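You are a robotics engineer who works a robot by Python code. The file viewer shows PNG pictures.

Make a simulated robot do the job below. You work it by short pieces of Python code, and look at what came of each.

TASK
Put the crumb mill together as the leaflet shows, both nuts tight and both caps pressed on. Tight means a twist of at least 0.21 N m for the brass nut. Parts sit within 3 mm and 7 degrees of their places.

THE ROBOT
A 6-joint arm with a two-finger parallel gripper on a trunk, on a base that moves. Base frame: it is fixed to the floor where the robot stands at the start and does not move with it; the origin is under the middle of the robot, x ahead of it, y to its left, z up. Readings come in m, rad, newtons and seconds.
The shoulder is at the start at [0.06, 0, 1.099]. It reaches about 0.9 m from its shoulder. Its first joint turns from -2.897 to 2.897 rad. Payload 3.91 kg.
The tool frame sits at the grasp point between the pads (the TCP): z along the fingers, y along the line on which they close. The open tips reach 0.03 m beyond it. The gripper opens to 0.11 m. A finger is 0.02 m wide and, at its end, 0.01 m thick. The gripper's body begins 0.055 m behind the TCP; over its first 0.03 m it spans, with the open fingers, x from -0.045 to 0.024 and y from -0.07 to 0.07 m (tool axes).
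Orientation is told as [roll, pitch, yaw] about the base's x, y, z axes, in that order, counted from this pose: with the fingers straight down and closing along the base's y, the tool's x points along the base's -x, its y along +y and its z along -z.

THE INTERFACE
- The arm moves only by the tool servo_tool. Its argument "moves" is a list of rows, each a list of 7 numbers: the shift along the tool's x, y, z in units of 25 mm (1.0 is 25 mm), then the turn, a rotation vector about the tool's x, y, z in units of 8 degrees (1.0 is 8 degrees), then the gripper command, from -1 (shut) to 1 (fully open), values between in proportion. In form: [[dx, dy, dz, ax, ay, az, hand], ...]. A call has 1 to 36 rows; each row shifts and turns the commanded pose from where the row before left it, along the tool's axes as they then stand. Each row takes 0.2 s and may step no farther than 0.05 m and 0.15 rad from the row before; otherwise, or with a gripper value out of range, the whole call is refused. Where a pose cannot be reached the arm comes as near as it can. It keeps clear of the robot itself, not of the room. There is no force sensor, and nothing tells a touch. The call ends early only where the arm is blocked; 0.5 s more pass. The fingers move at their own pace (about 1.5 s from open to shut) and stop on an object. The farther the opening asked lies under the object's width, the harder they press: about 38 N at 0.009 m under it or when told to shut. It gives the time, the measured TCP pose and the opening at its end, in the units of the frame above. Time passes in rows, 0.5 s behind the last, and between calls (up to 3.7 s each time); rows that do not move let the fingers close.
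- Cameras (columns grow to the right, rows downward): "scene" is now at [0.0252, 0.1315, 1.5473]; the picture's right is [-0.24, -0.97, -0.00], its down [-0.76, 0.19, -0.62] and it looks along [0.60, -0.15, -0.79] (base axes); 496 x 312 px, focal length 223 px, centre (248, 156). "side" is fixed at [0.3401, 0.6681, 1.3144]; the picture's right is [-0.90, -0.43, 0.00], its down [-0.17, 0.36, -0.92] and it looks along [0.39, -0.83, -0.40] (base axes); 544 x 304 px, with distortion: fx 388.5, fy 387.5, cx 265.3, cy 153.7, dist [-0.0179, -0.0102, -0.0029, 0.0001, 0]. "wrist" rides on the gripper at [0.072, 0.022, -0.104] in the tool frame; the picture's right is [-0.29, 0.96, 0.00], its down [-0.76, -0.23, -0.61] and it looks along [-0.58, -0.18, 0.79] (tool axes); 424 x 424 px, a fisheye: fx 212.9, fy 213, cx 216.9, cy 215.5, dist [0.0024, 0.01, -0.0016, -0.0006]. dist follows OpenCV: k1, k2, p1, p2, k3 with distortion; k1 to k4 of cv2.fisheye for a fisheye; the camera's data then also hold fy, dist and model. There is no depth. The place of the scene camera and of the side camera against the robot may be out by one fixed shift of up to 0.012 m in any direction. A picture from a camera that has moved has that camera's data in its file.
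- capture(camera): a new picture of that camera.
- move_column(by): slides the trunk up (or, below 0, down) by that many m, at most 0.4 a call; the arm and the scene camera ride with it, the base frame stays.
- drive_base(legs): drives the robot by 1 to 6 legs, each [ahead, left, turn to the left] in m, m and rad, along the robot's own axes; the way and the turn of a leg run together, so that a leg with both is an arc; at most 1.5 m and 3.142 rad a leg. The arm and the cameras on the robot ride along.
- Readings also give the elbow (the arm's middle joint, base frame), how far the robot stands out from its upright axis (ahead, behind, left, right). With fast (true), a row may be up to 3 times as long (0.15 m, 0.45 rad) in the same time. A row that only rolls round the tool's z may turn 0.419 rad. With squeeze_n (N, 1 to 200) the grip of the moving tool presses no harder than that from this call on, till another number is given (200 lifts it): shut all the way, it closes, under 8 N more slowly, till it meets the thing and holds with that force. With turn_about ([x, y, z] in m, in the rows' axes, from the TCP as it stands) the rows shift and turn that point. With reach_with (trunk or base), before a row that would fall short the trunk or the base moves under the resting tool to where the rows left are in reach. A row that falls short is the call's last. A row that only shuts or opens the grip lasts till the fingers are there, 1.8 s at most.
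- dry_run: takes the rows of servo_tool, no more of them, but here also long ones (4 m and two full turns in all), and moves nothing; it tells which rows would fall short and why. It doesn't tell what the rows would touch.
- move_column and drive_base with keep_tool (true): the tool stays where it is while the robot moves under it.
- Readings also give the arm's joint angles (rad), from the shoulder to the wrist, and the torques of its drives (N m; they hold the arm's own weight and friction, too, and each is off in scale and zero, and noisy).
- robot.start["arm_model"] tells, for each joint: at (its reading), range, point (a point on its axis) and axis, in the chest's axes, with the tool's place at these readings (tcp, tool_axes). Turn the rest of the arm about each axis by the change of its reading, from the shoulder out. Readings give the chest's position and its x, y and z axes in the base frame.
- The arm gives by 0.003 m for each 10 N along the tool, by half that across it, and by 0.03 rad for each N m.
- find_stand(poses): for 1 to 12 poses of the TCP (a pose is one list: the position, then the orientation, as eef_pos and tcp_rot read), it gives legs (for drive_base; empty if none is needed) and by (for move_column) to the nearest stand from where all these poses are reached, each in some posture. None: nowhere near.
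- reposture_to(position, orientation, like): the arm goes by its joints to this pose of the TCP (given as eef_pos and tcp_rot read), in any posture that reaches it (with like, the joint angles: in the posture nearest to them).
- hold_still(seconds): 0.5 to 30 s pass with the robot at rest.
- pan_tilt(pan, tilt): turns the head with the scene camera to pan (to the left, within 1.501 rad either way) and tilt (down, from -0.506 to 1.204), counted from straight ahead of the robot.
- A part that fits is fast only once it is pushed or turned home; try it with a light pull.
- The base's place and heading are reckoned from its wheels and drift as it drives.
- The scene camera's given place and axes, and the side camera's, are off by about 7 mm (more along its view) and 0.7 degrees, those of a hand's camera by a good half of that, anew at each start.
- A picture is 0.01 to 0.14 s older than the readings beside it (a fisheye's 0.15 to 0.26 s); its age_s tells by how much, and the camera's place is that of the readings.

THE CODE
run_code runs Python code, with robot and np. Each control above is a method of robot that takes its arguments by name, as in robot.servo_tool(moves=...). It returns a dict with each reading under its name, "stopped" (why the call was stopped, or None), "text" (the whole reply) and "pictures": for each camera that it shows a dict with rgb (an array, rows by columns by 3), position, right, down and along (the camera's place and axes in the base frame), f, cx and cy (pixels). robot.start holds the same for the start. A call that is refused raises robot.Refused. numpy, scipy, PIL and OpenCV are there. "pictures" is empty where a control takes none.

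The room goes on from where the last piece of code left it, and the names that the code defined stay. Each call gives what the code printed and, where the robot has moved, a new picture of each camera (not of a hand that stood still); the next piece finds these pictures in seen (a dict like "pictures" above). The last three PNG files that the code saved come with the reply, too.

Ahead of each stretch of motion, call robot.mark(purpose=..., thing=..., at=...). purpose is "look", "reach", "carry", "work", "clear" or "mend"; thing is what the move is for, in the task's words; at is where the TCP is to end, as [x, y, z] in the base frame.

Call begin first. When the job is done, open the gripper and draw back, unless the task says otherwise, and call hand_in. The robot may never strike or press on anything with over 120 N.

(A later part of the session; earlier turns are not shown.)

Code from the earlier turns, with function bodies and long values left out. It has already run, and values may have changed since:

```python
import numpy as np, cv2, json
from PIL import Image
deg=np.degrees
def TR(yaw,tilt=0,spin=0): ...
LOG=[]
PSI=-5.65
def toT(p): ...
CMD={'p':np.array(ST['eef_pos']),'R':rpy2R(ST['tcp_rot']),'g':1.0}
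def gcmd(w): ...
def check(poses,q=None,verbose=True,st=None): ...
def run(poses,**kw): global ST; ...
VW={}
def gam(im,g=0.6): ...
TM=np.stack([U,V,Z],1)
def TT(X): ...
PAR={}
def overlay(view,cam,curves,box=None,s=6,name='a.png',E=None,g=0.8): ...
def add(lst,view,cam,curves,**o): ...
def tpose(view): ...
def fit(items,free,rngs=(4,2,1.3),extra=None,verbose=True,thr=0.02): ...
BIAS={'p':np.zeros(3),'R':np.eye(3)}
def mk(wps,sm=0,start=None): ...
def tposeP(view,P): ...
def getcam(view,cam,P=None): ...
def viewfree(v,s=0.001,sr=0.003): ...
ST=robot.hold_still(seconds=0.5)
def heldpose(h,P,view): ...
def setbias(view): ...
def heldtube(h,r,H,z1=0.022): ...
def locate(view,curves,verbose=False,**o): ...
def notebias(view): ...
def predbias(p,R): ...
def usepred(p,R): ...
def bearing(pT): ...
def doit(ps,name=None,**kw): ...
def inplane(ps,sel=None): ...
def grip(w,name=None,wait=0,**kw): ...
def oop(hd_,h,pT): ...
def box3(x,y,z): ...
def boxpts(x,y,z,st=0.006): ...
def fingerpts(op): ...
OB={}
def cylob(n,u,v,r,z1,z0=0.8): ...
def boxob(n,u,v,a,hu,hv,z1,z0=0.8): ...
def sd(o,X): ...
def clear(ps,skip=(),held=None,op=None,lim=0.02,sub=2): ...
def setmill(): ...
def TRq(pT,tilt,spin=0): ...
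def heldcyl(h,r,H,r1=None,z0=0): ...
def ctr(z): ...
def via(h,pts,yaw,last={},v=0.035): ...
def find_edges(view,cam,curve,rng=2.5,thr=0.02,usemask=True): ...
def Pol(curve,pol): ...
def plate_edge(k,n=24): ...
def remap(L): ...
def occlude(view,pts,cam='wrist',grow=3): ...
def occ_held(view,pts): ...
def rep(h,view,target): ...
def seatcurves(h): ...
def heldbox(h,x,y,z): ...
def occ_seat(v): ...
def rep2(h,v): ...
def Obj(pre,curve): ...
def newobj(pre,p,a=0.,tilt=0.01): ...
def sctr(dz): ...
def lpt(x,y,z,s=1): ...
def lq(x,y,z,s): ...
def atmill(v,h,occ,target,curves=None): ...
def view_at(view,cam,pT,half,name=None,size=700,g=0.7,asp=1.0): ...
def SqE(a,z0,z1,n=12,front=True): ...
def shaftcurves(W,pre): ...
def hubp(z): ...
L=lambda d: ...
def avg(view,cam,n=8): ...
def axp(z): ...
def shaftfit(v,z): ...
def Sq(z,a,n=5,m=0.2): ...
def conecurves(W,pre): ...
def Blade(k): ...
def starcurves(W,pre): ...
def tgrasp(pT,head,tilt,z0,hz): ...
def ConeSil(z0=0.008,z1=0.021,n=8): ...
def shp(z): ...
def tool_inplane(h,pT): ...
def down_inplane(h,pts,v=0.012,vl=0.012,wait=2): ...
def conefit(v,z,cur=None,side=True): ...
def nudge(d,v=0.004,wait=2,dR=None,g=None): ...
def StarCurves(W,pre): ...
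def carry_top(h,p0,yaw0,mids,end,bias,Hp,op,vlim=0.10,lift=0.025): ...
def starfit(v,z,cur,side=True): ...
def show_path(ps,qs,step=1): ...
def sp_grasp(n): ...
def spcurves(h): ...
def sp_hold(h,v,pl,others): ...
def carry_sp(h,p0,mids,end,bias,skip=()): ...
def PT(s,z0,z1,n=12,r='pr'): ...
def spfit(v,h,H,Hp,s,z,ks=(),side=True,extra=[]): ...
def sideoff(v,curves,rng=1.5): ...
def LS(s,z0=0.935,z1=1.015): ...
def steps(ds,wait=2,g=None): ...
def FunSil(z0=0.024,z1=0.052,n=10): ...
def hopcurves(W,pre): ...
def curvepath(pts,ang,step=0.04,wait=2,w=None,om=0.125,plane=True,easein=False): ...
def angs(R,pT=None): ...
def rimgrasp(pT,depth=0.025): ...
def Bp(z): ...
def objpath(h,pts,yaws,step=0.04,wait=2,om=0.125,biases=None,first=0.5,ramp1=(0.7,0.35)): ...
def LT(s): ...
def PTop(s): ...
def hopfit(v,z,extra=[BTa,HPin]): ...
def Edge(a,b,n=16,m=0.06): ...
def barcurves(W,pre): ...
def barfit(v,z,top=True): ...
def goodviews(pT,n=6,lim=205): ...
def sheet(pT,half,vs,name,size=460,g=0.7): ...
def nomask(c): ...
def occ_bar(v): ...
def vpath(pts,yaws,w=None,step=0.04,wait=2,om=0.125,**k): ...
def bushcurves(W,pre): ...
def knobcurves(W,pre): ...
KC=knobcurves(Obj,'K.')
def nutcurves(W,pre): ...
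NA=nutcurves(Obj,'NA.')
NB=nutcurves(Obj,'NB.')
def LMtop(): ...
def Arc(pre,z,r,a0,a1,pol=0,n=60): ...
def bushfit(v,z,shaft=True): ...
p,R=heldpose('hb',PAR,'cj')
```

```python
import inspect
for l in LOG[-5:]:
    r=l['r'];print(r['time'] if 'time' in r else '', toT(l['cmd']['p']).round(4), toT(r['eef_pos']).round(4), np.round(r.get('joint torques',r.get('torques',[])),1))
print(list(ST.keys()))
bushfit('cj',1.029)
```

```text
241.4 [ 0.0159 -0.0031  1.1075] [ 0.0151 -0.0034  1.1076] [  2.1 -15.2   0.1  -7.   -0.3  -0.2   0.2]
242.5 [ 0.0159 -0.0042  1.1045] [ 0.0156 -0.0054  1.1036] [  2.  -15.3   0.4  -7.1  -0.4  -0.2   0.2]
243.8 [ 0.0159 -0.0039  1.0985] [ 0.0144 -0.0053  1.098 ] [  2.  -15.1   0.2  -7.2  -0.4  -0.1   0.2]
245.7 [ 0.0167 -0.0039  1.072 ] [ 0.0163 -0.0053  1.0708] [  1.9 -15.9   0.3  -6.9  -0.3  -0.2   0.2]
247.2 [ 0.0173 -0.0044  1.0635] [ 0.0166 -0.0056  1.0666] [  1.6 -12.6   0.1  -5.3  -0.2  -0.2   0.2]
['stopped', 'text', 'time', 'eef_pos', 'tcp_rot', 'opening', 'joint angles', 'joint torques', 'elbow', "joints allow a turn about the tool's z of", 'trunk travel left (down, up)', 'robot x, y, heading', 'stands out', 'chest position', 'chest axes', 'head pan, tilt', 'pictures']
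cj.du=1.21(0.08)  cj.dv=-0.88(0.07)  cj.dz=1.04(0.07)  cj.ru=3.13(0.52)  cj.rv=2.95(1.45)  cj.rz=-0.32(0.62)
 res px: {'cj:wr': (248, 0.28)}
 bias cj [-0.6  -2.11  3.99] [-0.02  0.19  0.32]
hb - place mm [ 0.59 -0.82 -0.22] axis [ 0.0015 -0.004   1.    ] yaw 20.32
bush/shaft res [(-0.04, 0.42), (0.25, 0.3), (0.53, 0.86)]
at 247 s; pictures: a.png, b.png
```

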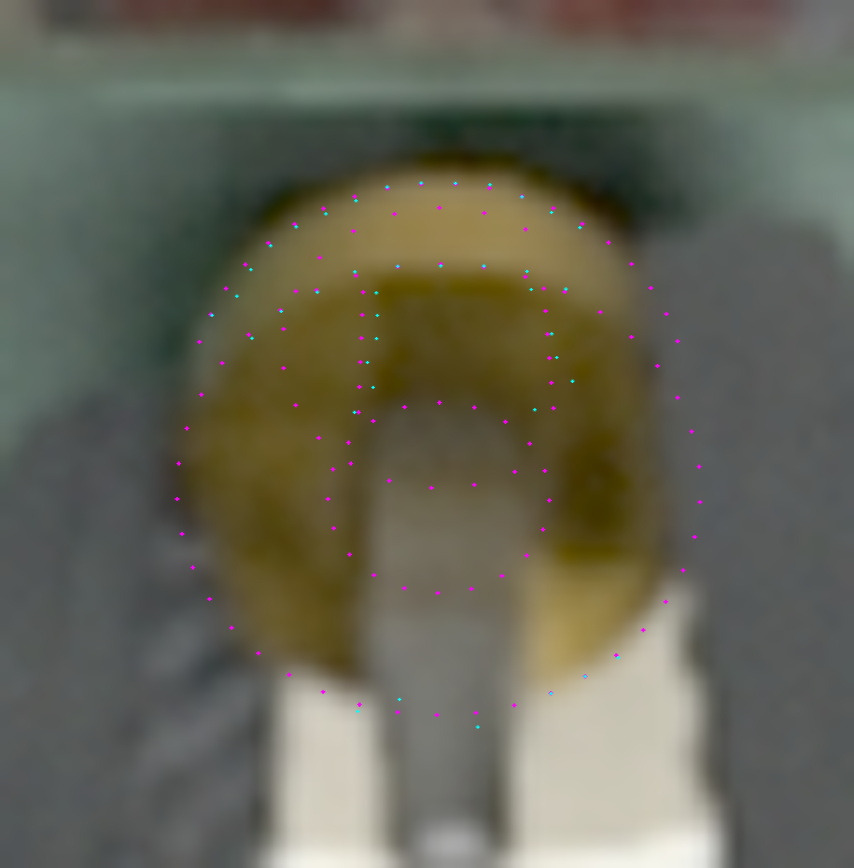

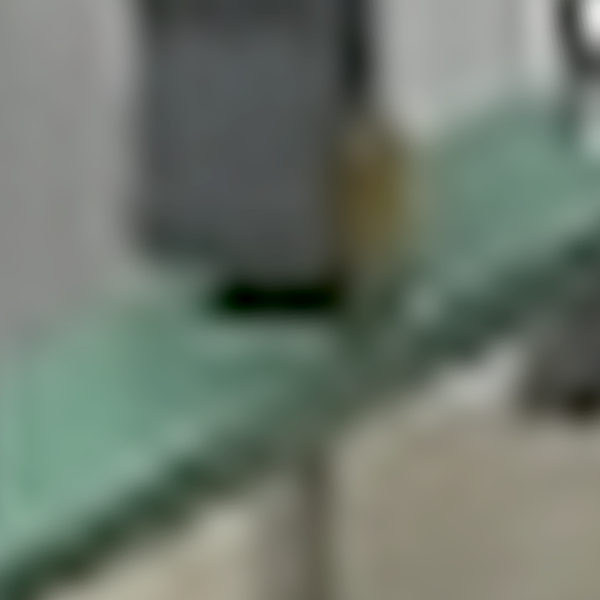

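```python
robot.mark(purpose='mend',thing='bush',at=[float(x) for x in CMD['p']+TM@np.array([0.0008,0.0002,-0.004])])
doit(steps([(0,0,2.2),(0.5,0.1,2.2),(0.9,0.2,2.0)],wait=1),'ck')
bushfit('ck',1.029)
p,R=heldpose('hb',PAR,'ck');print('vs hole',((p[:2]-np.array([PAR['G2.u'],PAR['G2.v']]))*1000).round(2),p[2])
```

```text
t 248.1 open 0.0234 stopped None q [0.103, 0.571, 0.0, 1.374, 0.007, 1.196, -0.457] tau [2.56, -15.35, 0.13, -7.36, -0.33, -0.27, 0.19]
 err(T) mm [-0.1 -1.5 -1. ] rot deg [0.03 0.03 0.28] T [ 0.018  -0.0057  1.0645]
ck.du=1.38(0.08)  ck.dv=1.68(0.07)  ck.dz=0.00(0.07)  ck.ru=1.15(0.52)  ck.rv=1.72(1.44)  ck.rz=2.94(0.61)
 res px: {'ck:wr': (249, 0.25)}
 bias ck [-0.65 -2.03  1.17] [0.04 0.27 0.3 ]
hb - place mm [ 1.38 -0.51 -1.04] axis [ 0.003  -0.0051  1.    ] yaw 20.3
bush/shaft res [(-0.08, 0.33), (0.32, 0.24), (1.2, 0.84)]
vs hole [0.27 0.16] 1.0279575202645304
at 248 s; pictures: scene, wrist, side, a.png, b.png
```

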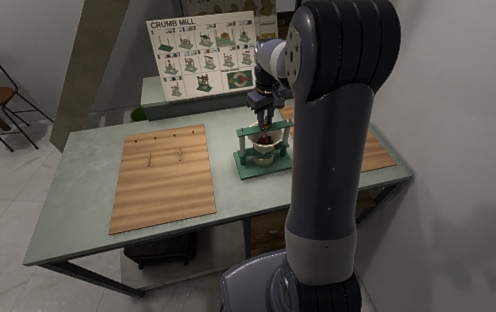

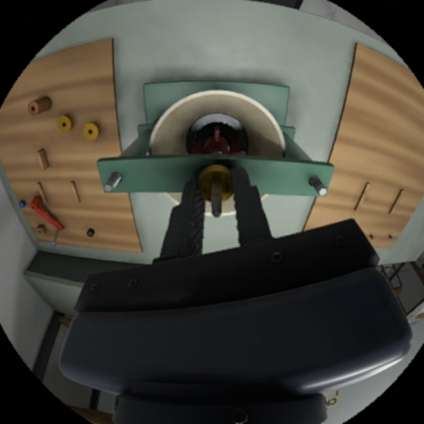

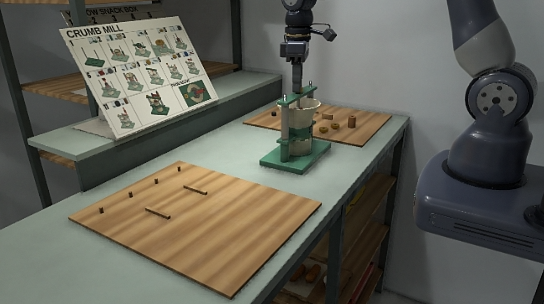

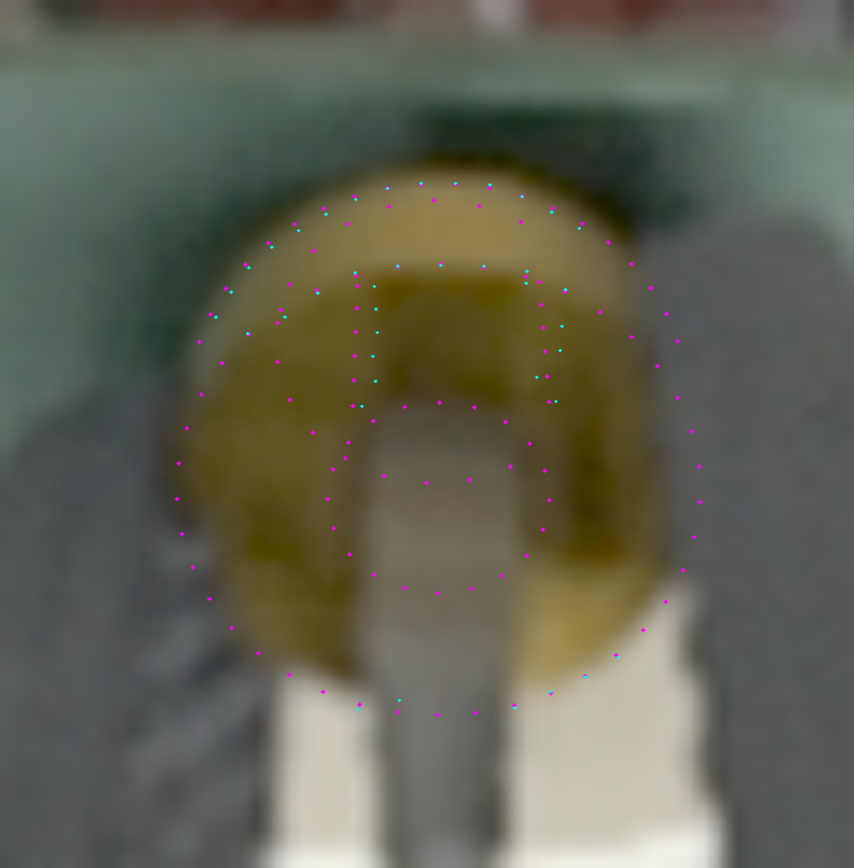

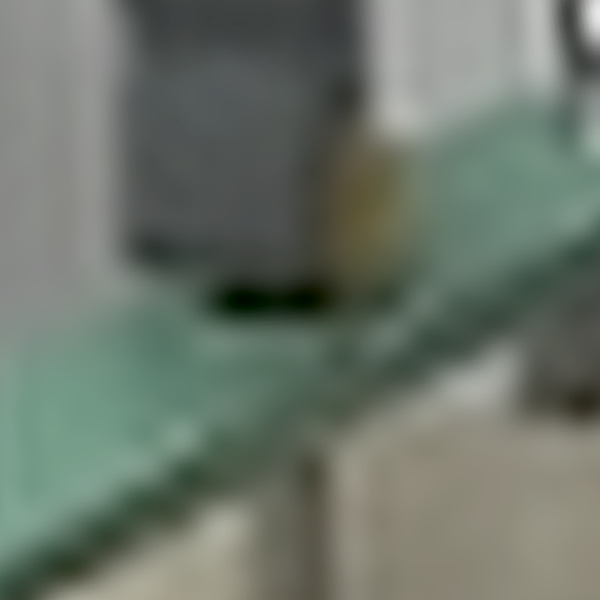

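```python
robot.mark(purpose='carry',thing='bush',at=[float(x) for x in CMD['p']+TM@np.array([0,0,-0.0068])])
doit(steps([(0,0,-2.5),(0,0,-5.2),(0,0,-6.8)],wait=1),'cl')
bushfit('cl',1.021)
p,R=heldpose('hb',PAR,'cl');print('vs hole',((p[:2]-np.array([PAR['G2.u'],PAR['G2.v']]))*1000).round(2),p[2])
```

```text
t 249.1 open 0.0234 stopped None q [0.099, 0.579, 0.0, 1.382, 0.005, 1.178, -0.454] tau [0.93, -14.7, 0.07, -7.15, -0.31, -0.34, 0.24]
 err(T) mm [ 0.2 -1.7 -0.2] rot deg [-0.11  0.12  0.28] T [ 0.0184 -0.0059  1.0585]
cl.du=0.57(0.07)  cl.dv=0.70(0.07)  cl.dz=1.09(0.07)  cl.ru=3.02(0.53)  cl.rv=1.75(1.46)  cl.rz=2.95(0.63)
 res px: {'cl:wr': (240, 0.27)}
 bias cl [-0.54 -1.68  1.47] [0.   0.17 0.31]
hb - place mm [ 1.51 -0.18  0.46] axis [ 0.0013 -0.0044  1.    ] yaw 20.31
bush/shaft res [(-0.06, 0.42), (0.13, 0.62), (-0.31, 0.91)]
vs hole [0.45 0.5 ] 1.0214563199600617
at 249 s; pictures: scene, wrist, side, a.png, b.png
```

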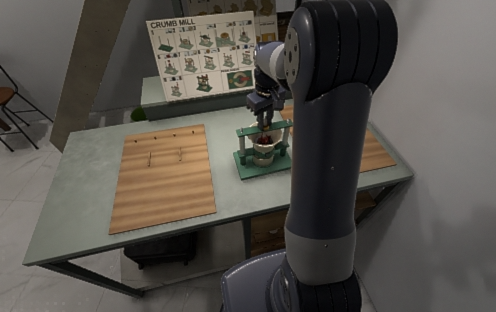

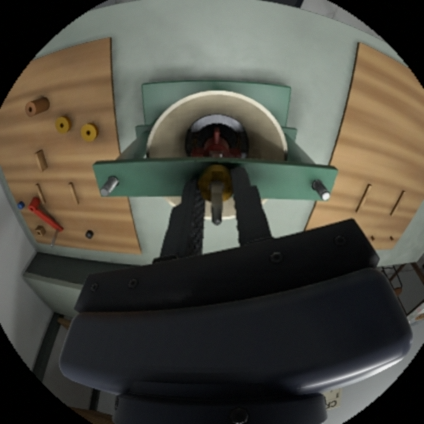

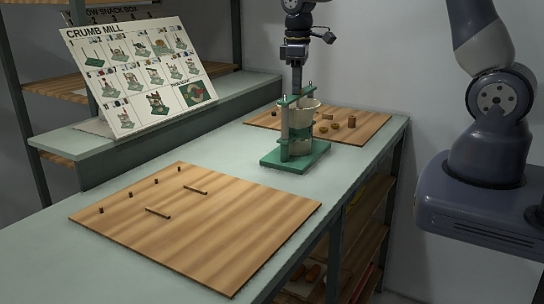

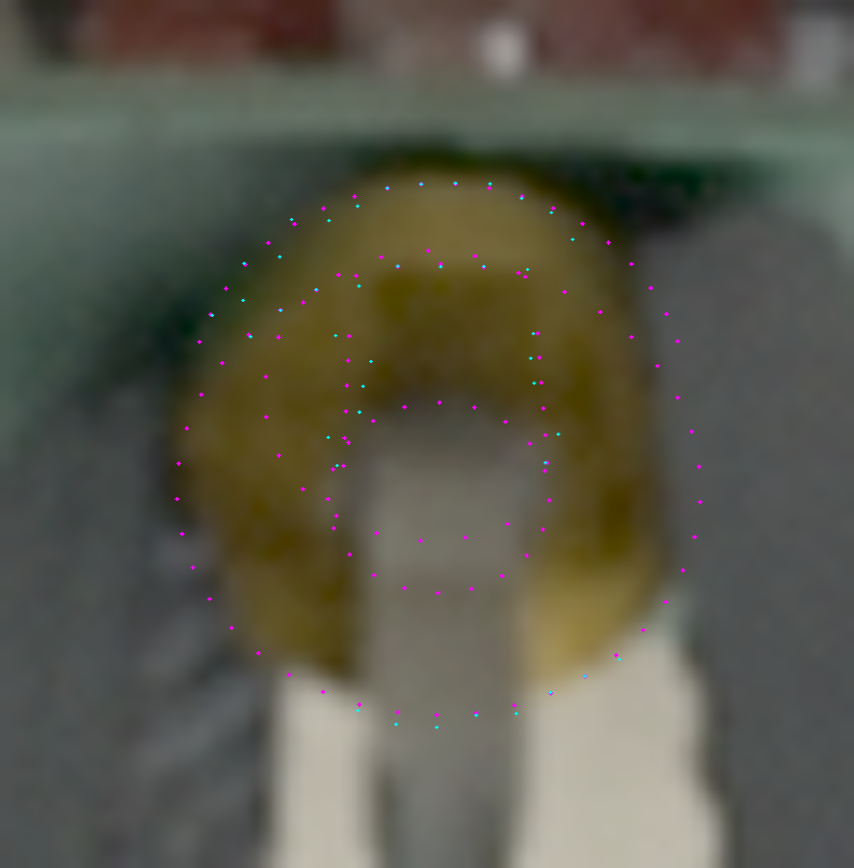

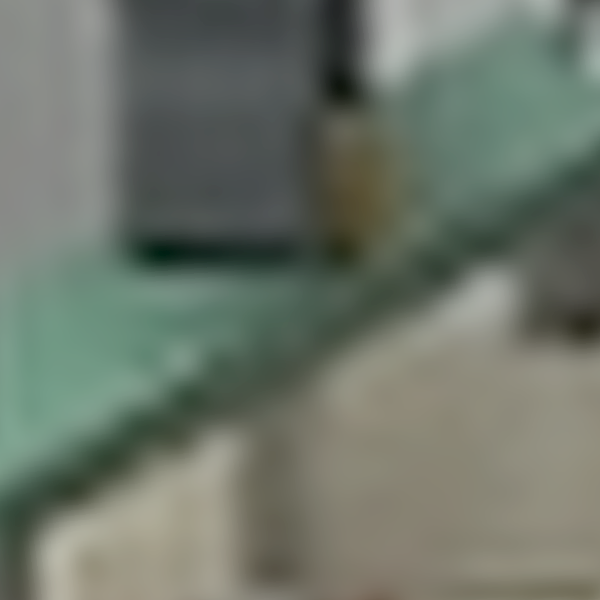

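```python
print(OB.keys())
print({k:round(v,5) for k,v in PAR.items() if k.startswith(('NA.','NB.','N.','G2.','K.'))})
print(robot.start['arm_model'])
print(toT(CMD['p']), TM.T@BIAS['p'])
```

```text
dict_keys(['postL', 'gspL', 'postR', 'gspR', 'plate', 'table', 'shelf', 'wall', 'nA', 'nB', 'knob', 'cup', 'seat', 'seatarm', 'crankpin', 'crankhub', 'burr', 'shaft', 'cone', 'star', 'lspL', 'lspR', 'hopper', 'topbar'])
{'G2.u': np.float64(0.01497), 'G2.v': np.float64(-0.0071), 'G2.z': np.float64(1.02182), 'G2.a': np.float64(1.59355), 'G2.rx': np.float64(0.00054), 'G2.ry': np.float64(-0.00025), 'K.u': np.float64(-0.04202), 'K.v': np.float64(-0.30457), 'K.z': np.float64(0.84839), 'K.a': 0.0, 'K.rx': 0.0, 'K.ry': 0.0, 'NA.u': np.float64(0.01964), 'NA.v': np.float64(-0.20896), 'NA.z': np.float64(0.84839), 'NA.a': 0.0, 'NA.rx': 0.0, 'NA.ry': 0.0, 'NB.u': np.float64(0.0004), 'NB.v': np.float64(-0.26088), 'NB.z': np.float64(0.84839), 'NB.a': 0.0, 'NB.rx': 0.0, 'NB.ry': 0.0}
{'at': [1.2329, 0.29007, 0.0, 1.38405, 0.0, 1.4673, -1.2329], 'range': [[-2.86234, 2.86234], [-1.46608, 2.05949], [0.0, 0.0], [0.03491, 2.6529], [-2.86234, 2.86234], [-2.00713, 2.00713], [-3.00197, 3.00197]], 'point': [[0.06, 0.0003, -0.1655], [0.06, 0.0003, 0.0002], [0.0704, -0.0291, 0.1048], [0.085, -0.0707, 0.3576], [0.1194, -0.1687, 0.3166], [0.1948, -0.3831, 0.2931], [0.1948, -0.3831, 0.2231]], 'axis': [[0.0, -0.0003, -1.0], [0.9435, 0.3314, -0.0001], [0.0, 0.0, 0.0], [0.9435, 0.3314, -0.0001], [0.3297, -0.9385, -0.1029], [0.9435, 0.3314, -0.0002], [0.0, -0.0004, -1.0]], 'slides': [False, False, False, False, False, False, False], 'tcp': [0.1947, -0.3832, 0.0881], 'tool_axes': [[-1.0, 0.0, 0.0], [0.0, 1.0, -0.0004], [0.0, -0.0004, -1.0]]}
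[ 0.0182 -0.0042  1.0587] [-0.0005 -0.0017  0.0015]
at 249 s; pictures: none, as the robot has not moved
```

```python
print({k:round(PAR[k],5) for k in('nh','nr','ni','zp','ptr')});print(OB['shaft'],OB['topbar'],OB['postR'],OB['nA'])
cylob('bush',0.015,-0.0071,0.013,1.0385)
c0=toT(CMD['p']);nA=np.array([PAR['NA.u'],PAR['NA.v'],PAR['NA.z']])
hov=nA+np.array([0.001,0.001,0.033+0.028])
pts=[c0,c0+[0,0,0.03],c0+[0,-0.006,0.058],[0.018,-0.06,1.118],[0.019,-0.14,1.09],[0.0205,-0.195,1.00],hov+[0,0,0.03],hov]
yaws=[20,22,30,50,75,100,110,112]
ps=vpath(pts,yaws,w=[0.046]*8,step=0.04,wait=2)
qs=check(ps);show_path(ps,qs);clear(ps,lim=0.025)
```

```text
{'nh': np.float64(0.01491), 'nr': np.float64(0.01468), 'ni': np.float64(0.00428), 'zp': np.float64(1.04625), 'ptr': np.float64(0.00296)}
('c', np.float64(0.014702425946933353), np.float64(-0.006831127831328875), 0.006, 0.8, 1.0755) ('b', np.float64(0.015327541864967336), np.float64(-0.007102146555029843), np.float64(1.5909711764874161), 0.0955, 0.0148, 1.021, 1.0285) ('c', np.float64(0.01661164879154755), np.float64(-0.087101062608206), 0.004, 0.8, np.float64(1.046245323769079)) ('c', np.float64(0.019855548023296768), np.float64(-0.20905051497380087), 0.015, 0.8, 0.867)
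rows 18 worst ik err 0.0000 q end [ 0.49  0.96  0.    1.23  0.    0.95 -2.44] min [ 0.1   0.52  0.    1.2   0.    0.95 -2.44] max [ 0.49  0.96  0.    1.35  0.    1.35 -0.47] max dq 0.17
0 [ 0.0182 -0.0042  1.078 ] head 0.0 tilt 0.0 bear -5.7 [ 0.1   0.56  0.    1.35  0.    1.23 -0.47] 46
1 [ 0.0182 -0.0072  1.1112] head 0.0 tilt 0.0 bear -6.1 [ 0.11  0.52  0.    1.3   0.    1.32 -0.57] 46
2 [ 0.0181 -0.016   1.1172] head 0.0 tilt 0.0 bear -7.1 [ 0.12  0.52  0.    1.28  0.    1.34 -0.71] 46
3 [ 0.0181 -0.0329  1.1177] head 0.0 tilt 0.0 bear -9.1 [ 0.16  0.53  0.    1.27  0.    1.34 -0.87] 46
4 [ 0.018  -0.0526  1.118 ] head 0.0 tilt 0.0 bear -11.4 [ 0.2   0.54  0.    1.26  0.    1.35 -1.03] 46
5 [ 0.018  -0.0729  1.117 ] head 0.0 tilt 0.0 bear -13.8 [ 0.24  0.55  0.    1.24  0.    1.35 -1.19] 46
6 [ 0.0183 -0.0958  1.1115] head 0.0 tilt 0.0 bear -16.4 [ 0.29  0.57  0.    1.23  0.    1.34 -1.36] 46
7 [ 0.0186 -0.1194  1.1019] head 0.0 tilt 0.0 bear -19.0 [ 0.33  0.6   0.    1.21  0.    1.33 -1.52] 46
8 [ 0.019  -0.1401  1.0899] head 0.0 tilt 0.0 bear -21.2 [ 0.37  0.63  0.    1.2   0.    1.31 -1.68] 46
9 [ 0.0194 -0.1573  1.0734] head 0.0 tilt 0.0 bear -22.9 [ 0.4   0.66  0.    1.2   0.    1.28 -1.83] 46
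10 [ 0.0199 -0.1734  1.0496] head 0.0 tilt 0.0 bear -24.6 [ 0.43  0.71  0.    1.2   0.    1.23 -1.98] 46
11 [ 0.0203 -0.1877  1.0202] head 0.0 tilt 0.0 bear -25.9 [ 0.45  0.76  0.    1.21  0.    1.17 -2.13] 46
12 [ 0.0205 -0.199   0.9871] head 0.0 tilt 0.0 bear -27.0 [ 0.47  0.82  0.    1.22  0.    1.11 -2.26] 46
13 [ 0.0206 -0.2074  0.9498] head 0.0 tilt 0.0 bear -27.8 [ 0.48  0.89  0.    1.22  0.    1.03 -2.39] 46
14 [ 0.0206 -0.208   0.9229] head 0.0 tilt 0.0 bear -27.9 [ 0.49  0.93  0.    1.23  0.    0.98 -2.43] 46
15 [ 0.0206 -0.208   0.9094] head 0.0 tilt 0.0 bear -27.9 [ 0.49  0.96  0.    1.23  0.    0.95 -2.44] 46
16 [ 0.0206 -0.208   0.9094] head 0.0 tilt 0.0 bear -27.9 [ 0.49  0.96  0.    1.23  0.    0.95 -2.44] 46
17 [ 0.0206 -0.208   0.9094] head 0.0 tilt 0.0 bear -27.9 [ 0.49  0.96  0.    1.23  0.    0.95 -2.44] 46
 clear mm: {'fing-bush': (9.8, 0), 'fing-topbar': (11.2, 0), 'fing-shaft': (13.4, 3), 'fing-nA': (16.0, 16), 'fing-nB': (20.8, 16)}
at 249 s; pictures: none, as the robot has not moved
```

```python
robot.mark(purpose='clear',thing='bush',at=[float(x) for x in ps[1][0]])
run([(CMD['p'],CMD['R'],gcmd(0.046))])
robot.mark(purpose='reach',thing='brass nut',at=[float(x) for x in TT(nA+[0,0,0.033])])
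doit(ps,'cm')
overlay('cm','wrist',L(NA)+L(NB)+L(KC),name='a.png',g=0.6)
Image.fromarray(cv2.resize(gam(VW['cm']['wrist']['rgb'],0.7),None,fx=2.5,fy=2.5,interpolation=cv2.INTER_CUBIC)).save('b.png')
view_at('cm','side',shp(1.03),0.04,'c.png',size=600)
```

```text
t 249.8 open 0.046 stopped None q [0.101, 0.579, 0.0, 1.384, 0.003, 1.178, -0.454] tau [1.92, -15.79, 0.1, -6.69, -0.32, -0.18, 0.22]
 err(T) mm [ 0.9 -2.  -0.5] rot deg [-0.14  0.23  0.16] T [ 0.0191 -0.0061  1.0582]
t 253.5 open 0.046 stopped None q [0.485, 0.956, 0.0, 1.23, -0.002, 0.956, -2.445] tau [1.72, -20.54, 0.05, -5.24, -0.36, -0.28, 0.24]
 err(T) mm [ 0.2 -2.  -1.1] rot deg [-0.05  0.16  0.16] T [ 0.0209 -0.21    0.9083]
at 254 s; pictures: scene, wrist, side, a.png, b.png, c.png
```

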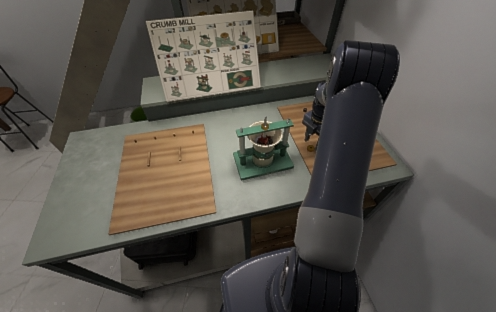

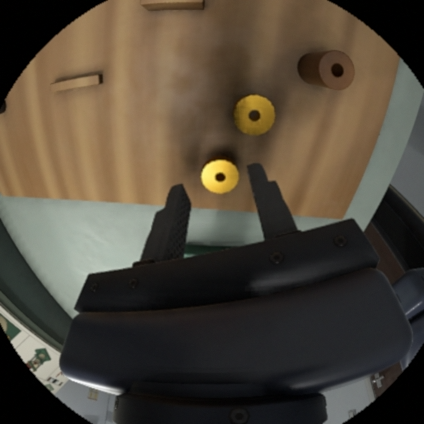

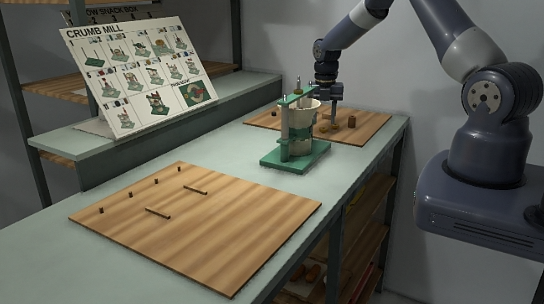

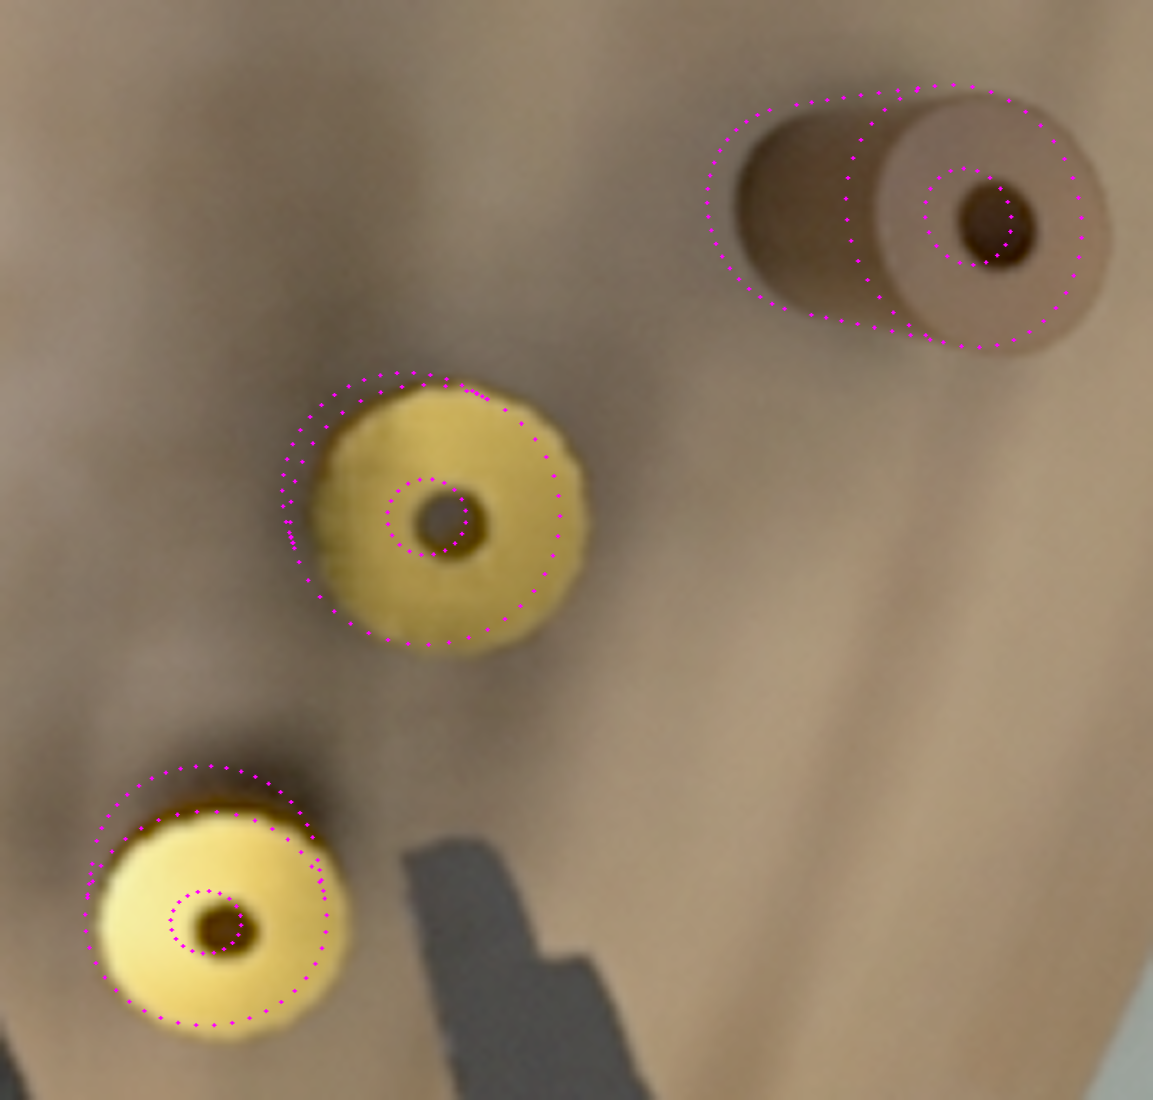

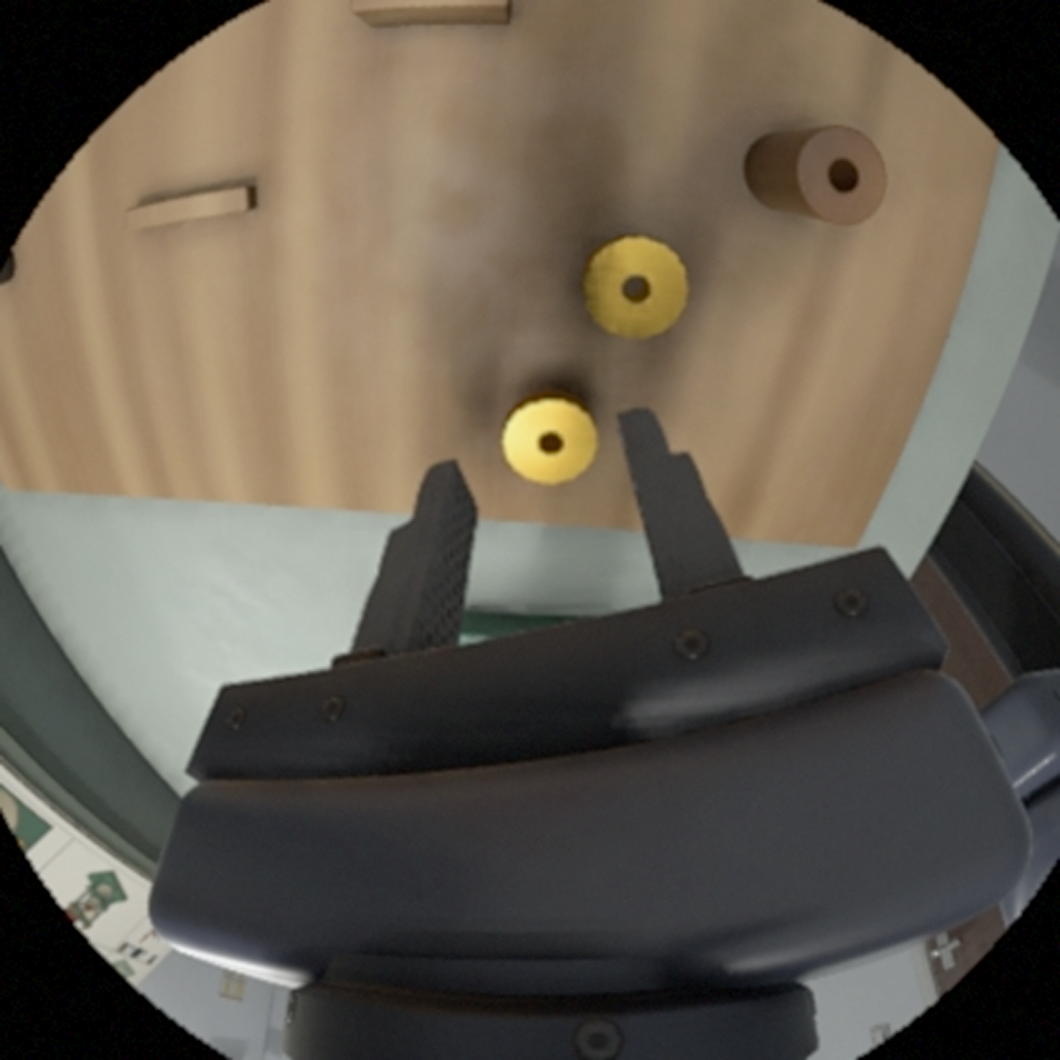

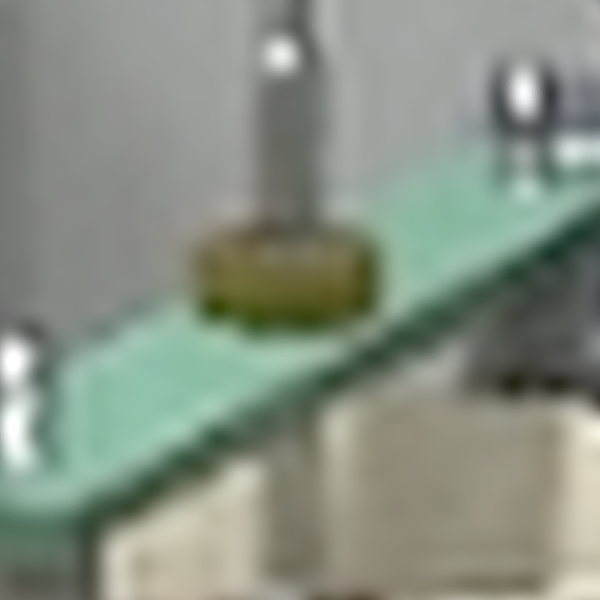

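```python
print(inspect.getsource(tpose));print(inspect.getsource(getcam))
it=[];add(it,'cm','wrist',[NA['top'],NA['hole'],NB['top'],NB['hole']]+L(KC))
PAR.update({'cm.du':0.,'cm.dv':0.});ks=viewfree('cm',0.004,0.004)
E=fit(it,ks,rngs=(6,4,2,1.3))
setbias('cm')
overlay('cm','wrist',L(NA)+L(NB)+L(KC),name='a.png',g=0.6,E=E)
for v in VW:
    if v+'.du' in PAR and 'cmd' in VW[v]:
        p,R=tpose(v);z=R[:,2];yaw=deg(np.arctan2(-R[1,0],-R[0,0]))
        print(v,p.round(3),'tilt %.0f yaw %.0f'%(deg(np.arccos(-z[2])),yaw),[round(PAR[v+'.'+k]*1000,1) for k in('du','dv','dz','ru','rv','rz')],np.round(VW[v]['st']['joint angles'],2))
```

```text
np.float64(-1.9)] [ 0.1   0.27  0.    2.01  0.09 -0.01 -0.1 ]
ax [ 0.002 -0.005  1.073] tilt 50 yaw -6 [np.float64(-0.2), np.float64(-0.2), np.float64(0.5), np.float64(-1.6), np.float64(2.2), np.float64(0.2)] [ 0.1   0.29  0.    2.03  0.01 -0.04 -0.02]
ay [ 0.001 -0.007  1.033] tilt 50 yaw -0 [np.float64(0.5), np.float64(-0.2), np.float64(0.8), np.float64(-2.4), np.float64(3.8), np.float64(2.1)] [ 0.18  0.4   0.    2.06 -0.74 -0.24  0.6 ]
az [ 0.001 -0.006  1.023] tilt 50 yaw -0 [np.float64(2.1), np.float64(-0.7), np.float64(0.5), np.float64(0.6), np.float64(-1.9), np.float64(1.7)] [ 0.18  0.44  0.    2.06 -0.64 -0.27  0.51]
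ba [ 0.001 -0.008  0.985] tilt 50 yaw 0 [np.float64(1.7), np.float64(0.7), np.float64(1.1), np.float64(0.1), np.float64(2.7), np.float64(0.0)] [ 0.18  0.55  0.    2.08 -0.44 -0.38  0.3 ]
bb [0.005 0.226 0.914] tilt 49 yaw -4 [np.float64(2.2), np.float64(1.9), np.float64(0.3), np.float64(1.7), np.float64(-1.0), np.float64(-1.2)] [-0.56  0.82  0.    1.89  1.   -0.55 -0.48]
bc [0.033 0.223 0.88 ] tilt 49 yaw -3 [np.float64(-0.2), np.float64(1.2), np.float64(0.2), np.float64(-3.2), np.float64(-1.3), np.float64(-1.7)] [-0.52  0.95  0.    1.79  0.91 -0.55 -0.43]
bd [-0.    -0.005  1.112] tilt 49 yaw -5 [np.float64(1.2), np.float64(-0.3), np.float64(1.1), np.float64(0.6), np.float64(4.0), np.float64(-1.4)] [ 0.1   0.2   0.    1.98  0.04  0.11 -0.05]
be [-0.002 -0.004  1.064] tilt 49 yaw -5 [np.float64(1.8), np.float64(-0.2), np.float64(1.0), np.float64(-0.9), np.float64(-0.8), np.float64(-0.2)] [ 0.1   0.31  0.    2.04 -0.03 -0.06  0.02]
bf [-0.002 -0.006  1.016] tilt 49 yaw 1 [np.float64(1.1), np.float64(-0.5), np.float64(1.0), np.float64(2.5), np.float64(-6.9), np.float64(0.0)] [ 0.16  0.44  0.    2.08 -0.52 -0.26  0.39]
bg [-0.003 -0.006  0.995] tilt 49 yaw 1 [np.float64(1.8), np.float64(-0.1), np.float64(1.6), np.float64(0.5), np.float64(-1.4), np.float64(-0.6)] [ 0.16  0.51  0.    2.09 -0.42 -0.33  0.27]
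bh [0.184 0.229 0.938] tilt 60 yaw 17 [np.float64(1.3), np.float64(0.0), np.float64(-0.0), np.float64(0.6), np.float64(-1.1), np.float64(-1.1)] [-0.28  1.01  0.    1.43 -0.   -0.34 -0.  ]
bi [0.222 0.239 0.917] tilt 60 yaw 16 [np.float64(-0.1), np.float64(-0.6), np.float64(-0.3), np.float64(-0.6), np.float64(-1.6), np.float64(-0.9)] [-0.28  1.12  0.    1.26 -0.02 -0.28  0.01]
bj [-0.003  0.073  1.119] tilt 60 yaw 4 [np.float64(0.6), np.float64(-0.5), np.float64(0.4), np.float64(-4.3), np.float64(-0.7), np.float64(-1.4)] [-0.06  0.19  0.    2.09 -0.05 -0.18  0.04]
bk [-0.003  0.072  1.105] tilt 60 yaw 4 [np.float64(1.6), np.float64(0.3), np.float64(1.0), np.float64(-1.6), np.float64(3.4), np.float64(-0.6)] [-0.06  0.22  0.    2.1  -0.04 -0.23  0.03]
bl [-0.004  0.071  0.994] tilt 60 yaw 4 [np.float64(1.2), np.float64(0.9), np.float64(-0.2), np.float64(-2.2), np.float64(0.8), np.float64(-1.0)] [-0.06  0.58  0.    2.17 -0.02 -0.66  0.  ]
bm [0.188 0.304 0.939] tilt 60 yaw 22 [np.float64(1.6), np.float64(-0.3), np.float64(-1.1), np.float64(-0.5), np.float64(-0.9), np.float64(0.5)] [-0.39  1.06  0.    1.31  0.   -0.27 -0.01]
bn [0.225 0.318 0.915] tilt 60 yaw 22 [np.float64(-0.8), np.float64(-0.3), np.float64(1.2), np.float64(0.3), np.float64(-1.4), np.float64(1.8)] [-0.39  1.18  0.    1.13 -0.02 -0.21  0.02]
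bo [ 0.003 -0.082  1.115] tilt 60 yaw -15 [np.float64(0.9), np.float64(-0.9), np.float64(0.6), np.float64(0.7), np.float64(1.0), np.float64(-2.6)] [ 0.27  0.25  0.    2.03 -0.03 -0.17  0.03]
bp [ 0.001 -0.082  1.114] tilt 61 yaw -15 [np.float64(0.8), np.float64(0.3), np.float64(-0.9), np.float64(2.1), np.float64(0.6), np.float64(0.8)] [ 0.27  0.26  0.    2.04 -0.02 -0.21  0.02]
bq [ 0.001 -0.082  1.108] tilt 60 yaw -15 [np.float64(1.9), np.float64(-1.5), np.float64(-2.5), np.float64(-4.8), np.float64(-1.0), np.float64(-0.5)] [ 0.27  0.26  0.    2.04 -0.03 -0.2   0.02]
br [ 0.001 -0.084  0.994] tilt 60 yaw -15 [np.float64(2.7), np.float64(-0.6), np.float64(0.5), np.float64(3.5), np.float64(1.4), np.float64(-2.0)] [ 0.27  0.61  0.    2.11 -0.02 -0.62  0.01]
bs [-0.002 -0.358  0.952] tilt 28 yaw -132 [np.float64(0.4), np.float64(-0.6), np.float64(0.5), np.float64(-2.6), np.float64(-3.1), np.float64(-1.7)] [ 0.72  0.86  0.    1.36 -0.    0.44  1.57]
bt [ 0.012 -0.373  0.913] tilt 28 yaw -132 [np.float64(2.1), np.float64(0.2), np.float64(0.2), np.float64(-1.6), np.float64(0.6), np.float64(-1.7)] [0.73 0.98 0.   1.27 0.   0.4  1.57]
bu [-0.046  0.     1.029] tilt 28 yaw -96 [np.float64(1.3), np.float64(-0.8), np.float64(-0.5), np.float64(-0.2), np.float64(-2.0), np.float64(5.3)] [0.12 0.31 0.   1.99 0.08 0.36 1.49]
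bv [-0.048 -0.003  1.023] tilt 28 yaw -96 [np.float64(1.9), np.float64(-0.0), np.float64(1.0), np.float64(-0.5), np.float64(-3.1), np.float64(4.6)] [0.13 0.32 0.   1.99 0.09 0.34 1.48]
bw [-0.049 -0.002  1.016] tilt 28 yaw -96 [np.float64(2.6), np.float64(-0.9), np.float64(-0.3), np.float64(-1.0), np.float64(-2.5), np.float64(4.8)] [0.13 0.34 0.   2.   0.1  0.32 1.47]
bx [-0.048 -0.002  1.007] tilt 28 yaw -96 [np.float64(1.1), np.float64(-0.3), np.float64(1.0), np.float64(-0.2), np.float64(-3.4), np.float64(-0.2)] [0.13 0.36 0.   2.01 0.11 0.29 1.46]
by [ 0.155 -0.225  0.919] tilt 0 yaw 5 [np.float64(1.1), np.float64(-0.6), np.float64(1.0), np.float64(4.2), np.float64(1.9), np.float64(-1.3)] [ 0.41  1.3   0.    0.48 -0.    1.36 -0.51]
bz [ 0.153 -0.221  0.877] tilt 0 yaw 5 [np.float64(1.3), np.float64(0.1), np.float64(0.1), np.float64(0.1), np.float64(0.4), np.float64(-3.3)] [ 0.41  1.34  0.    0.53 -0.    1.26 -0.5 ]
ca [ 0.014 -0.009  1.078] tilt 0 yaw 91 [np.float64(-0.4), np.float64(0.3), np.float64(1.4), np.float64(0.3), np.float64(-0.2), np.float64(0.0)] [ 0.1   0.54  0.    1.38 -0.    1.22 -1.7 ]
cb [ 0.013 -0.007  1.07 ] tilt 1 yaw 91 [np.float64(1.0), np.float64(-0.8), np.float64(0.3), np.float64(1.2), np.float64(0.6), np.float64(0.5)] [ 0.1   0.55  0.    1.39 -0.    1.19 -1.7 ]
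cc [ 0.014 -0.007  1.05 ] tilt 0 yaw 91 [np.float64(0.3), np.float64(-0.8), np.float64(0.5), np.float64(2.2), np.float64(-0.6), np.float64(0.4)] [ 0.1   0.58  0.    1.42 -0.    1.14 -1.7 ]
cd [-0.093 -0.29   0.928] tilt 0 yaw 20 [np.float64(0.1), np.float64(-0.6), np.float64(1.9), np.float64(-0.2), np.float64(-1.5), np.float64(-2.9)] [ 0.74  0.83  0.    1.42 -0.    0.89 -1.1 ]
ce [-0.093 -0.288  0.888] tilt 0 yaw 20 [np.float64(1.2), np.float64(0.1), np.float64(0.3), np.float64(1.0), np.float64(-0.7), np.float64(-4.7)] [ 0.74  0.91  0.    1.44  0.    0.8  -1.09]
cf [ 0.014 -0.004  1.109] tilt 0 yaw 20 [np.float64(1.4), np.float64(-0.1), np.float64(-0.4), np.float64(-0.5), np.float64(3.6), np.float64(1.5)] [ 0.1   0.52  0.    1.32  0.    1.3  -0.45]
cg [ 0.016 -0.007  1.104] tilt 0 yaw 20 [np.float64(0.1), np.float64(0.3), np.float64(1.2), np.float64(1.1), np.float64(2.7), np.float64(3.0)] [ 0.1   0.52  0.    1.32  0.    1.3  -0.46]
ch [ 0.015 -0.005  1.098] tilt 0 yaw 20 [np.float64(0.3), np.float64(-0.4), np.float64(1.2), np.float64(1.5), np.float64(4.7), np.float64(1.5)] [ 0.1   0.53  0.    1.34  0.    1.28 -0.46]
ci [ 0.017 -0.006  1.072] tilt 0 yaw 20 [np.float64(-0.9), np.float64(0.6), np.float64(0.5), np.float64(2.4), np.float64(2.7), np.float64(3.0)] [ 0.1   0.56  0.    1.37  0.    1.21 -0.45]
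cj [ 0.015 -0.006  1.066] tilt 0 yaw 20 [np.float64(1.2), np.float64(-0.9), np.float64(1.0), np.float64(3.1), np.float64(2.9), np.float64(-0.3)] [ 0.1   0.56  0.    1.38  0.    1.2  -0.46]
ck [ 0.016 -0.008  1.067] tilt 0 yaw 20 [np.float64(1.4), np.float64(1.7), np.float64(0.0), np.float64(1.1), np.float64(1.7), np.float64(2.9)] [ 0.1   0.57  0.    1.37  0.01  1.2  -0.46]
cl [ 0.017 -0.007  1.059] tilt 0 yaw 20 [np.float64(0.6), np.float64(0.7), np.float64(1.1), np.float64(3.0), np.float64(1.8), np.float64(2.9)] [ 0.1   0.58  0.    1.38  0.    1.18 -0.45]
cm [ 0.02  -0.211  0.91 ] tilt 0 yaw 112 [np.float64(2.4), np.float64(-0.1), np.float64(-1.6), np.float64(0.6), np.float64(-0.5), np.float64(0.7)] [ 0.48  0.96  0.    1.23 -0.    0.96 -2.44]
at 254 s; pictures: a.png
```

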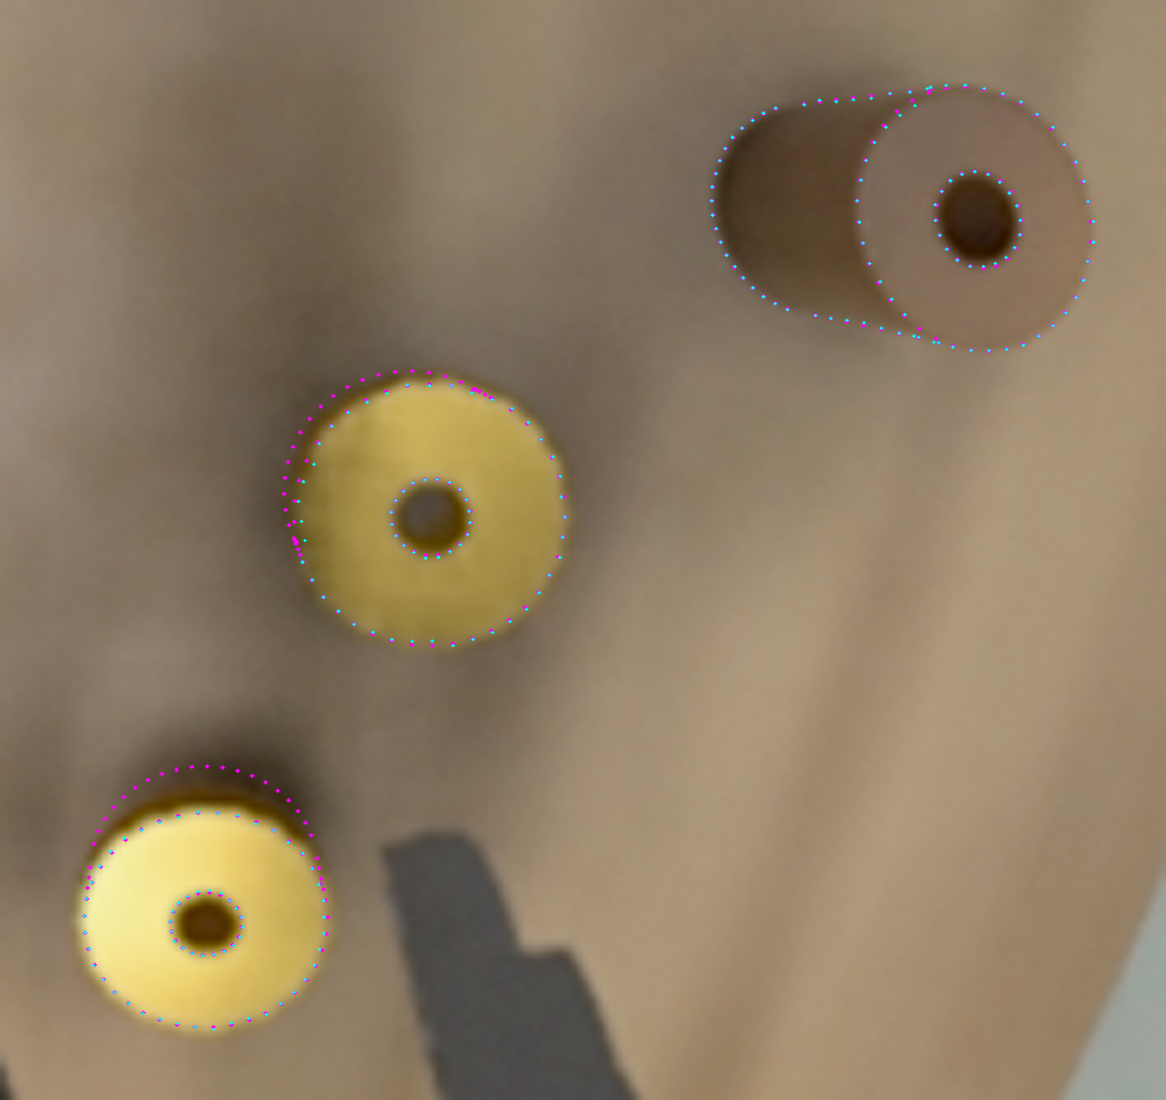

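```python
print((TM.T@BIAS['p']*1000).round(2))
tg=nA+np.array([0,0,0.034])
ps=mk([dict(p=TT(tg),R=TR(PSI,0,112),v=0.014,wait=2)])
show_path(ps,check(ps));clear(ps)
doit(ps,'cn')
it=[];add(it,'cn','wrist',[NA['top'],NA['hole'],NB['top'],NB['hole']]+L(KC))
E=fit(it,viewfree('cn',0.002,0.003),rngs=(5,3,2,1.3));setbias('cn')
p,R=tposeP('cn',PAR);print('nut in tool mm',(R.T@(nA-p)*1000).round(2))
overlay('cn','wrist',L(NA)+L(NB)+L(KC),name='a.png',g=0.6,E=E)
view_at('cn','wrist',nA+[0,0,0.01],0.035,'b.png')
```

```text
[ 1.62 -2.91 -0.84]
rows 5 worst ik err 0.0000 q end [ 0.48  0.99  0.    1.26  0.    0.89 -2.44] min [ 0.48  0.96  0.    1.24  0.    0.89 -2.44] max [ 0.48  0.99  0.    1.26  0.    0.93 -2.44] max dq 0.03
0 [ 0.0199 -0.2074  0.9016] head 4.2 tilt 0.1 bear -27.9 [ 0.48  0.96  0.    1.24  0.    0.93 -2.44] 46
1 [ 0.0188 -0.2066  0.891 ] head 4.2 tilt 0.2 bear -27.8 [ 0.48  0.98  0.    1.25  0.    0.91 -2.44] 46
2 [ 0.018  -0.206   0.8832] head 4.2 tilt 0.3 bear -27.8 [ 0.48  0.99  0.    1.26  0.    0.89 -2.44] 46
3 [ 0.018  -0.206   0.8832] head 4.2 tilt 0.3 bear -27.8 [ 0.48  0.99  0.    1.26  0.    0.89 -2.44] 46
4 [ 0.018  -0.206   0.8832] head 4.2 tilt 0.3 bear -27.8 [ 0.48  0.99  0.    1.26  0.    0.89 -2.44] 46
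 clear mm: {'fing-table': (5.2, 2), 'fing-nA': (7.3, 1), 'fing-nB': (15.0, 0)}
t 254.7 open 0.046 stopped None q [0.487, 0.997, 0.0, 1.251, 0.0, 0.89, -2.445] tau [2.0, -20.66, 0.13, -5.38, -0.37, -0.24, 0.21]
 err(T) mm [ 1.1 -2.8 -0.7] rot deg [-0.17  0.04  0.24] T [ 0.0192 -0.2088  0.8825]
cn.du=0.58(0.08)  cn.dv=-0.61(0.07)  cn.dz=-0.78(0.12)  cn.ru=0.50(1.67)  cn.rv=0.15(2.14)  cn.rz=-0.11(0.89)
 res px: {'cn:wr': (211, 0.22)}
 bias cn [ 1.54 -3.03 -0.87] [-0.19  0.17  0.22]
nut in tool mm [-0.19 -0.1  33.97]
at 255 s; pictures: scene, wrist, side, a.png, b.png
```

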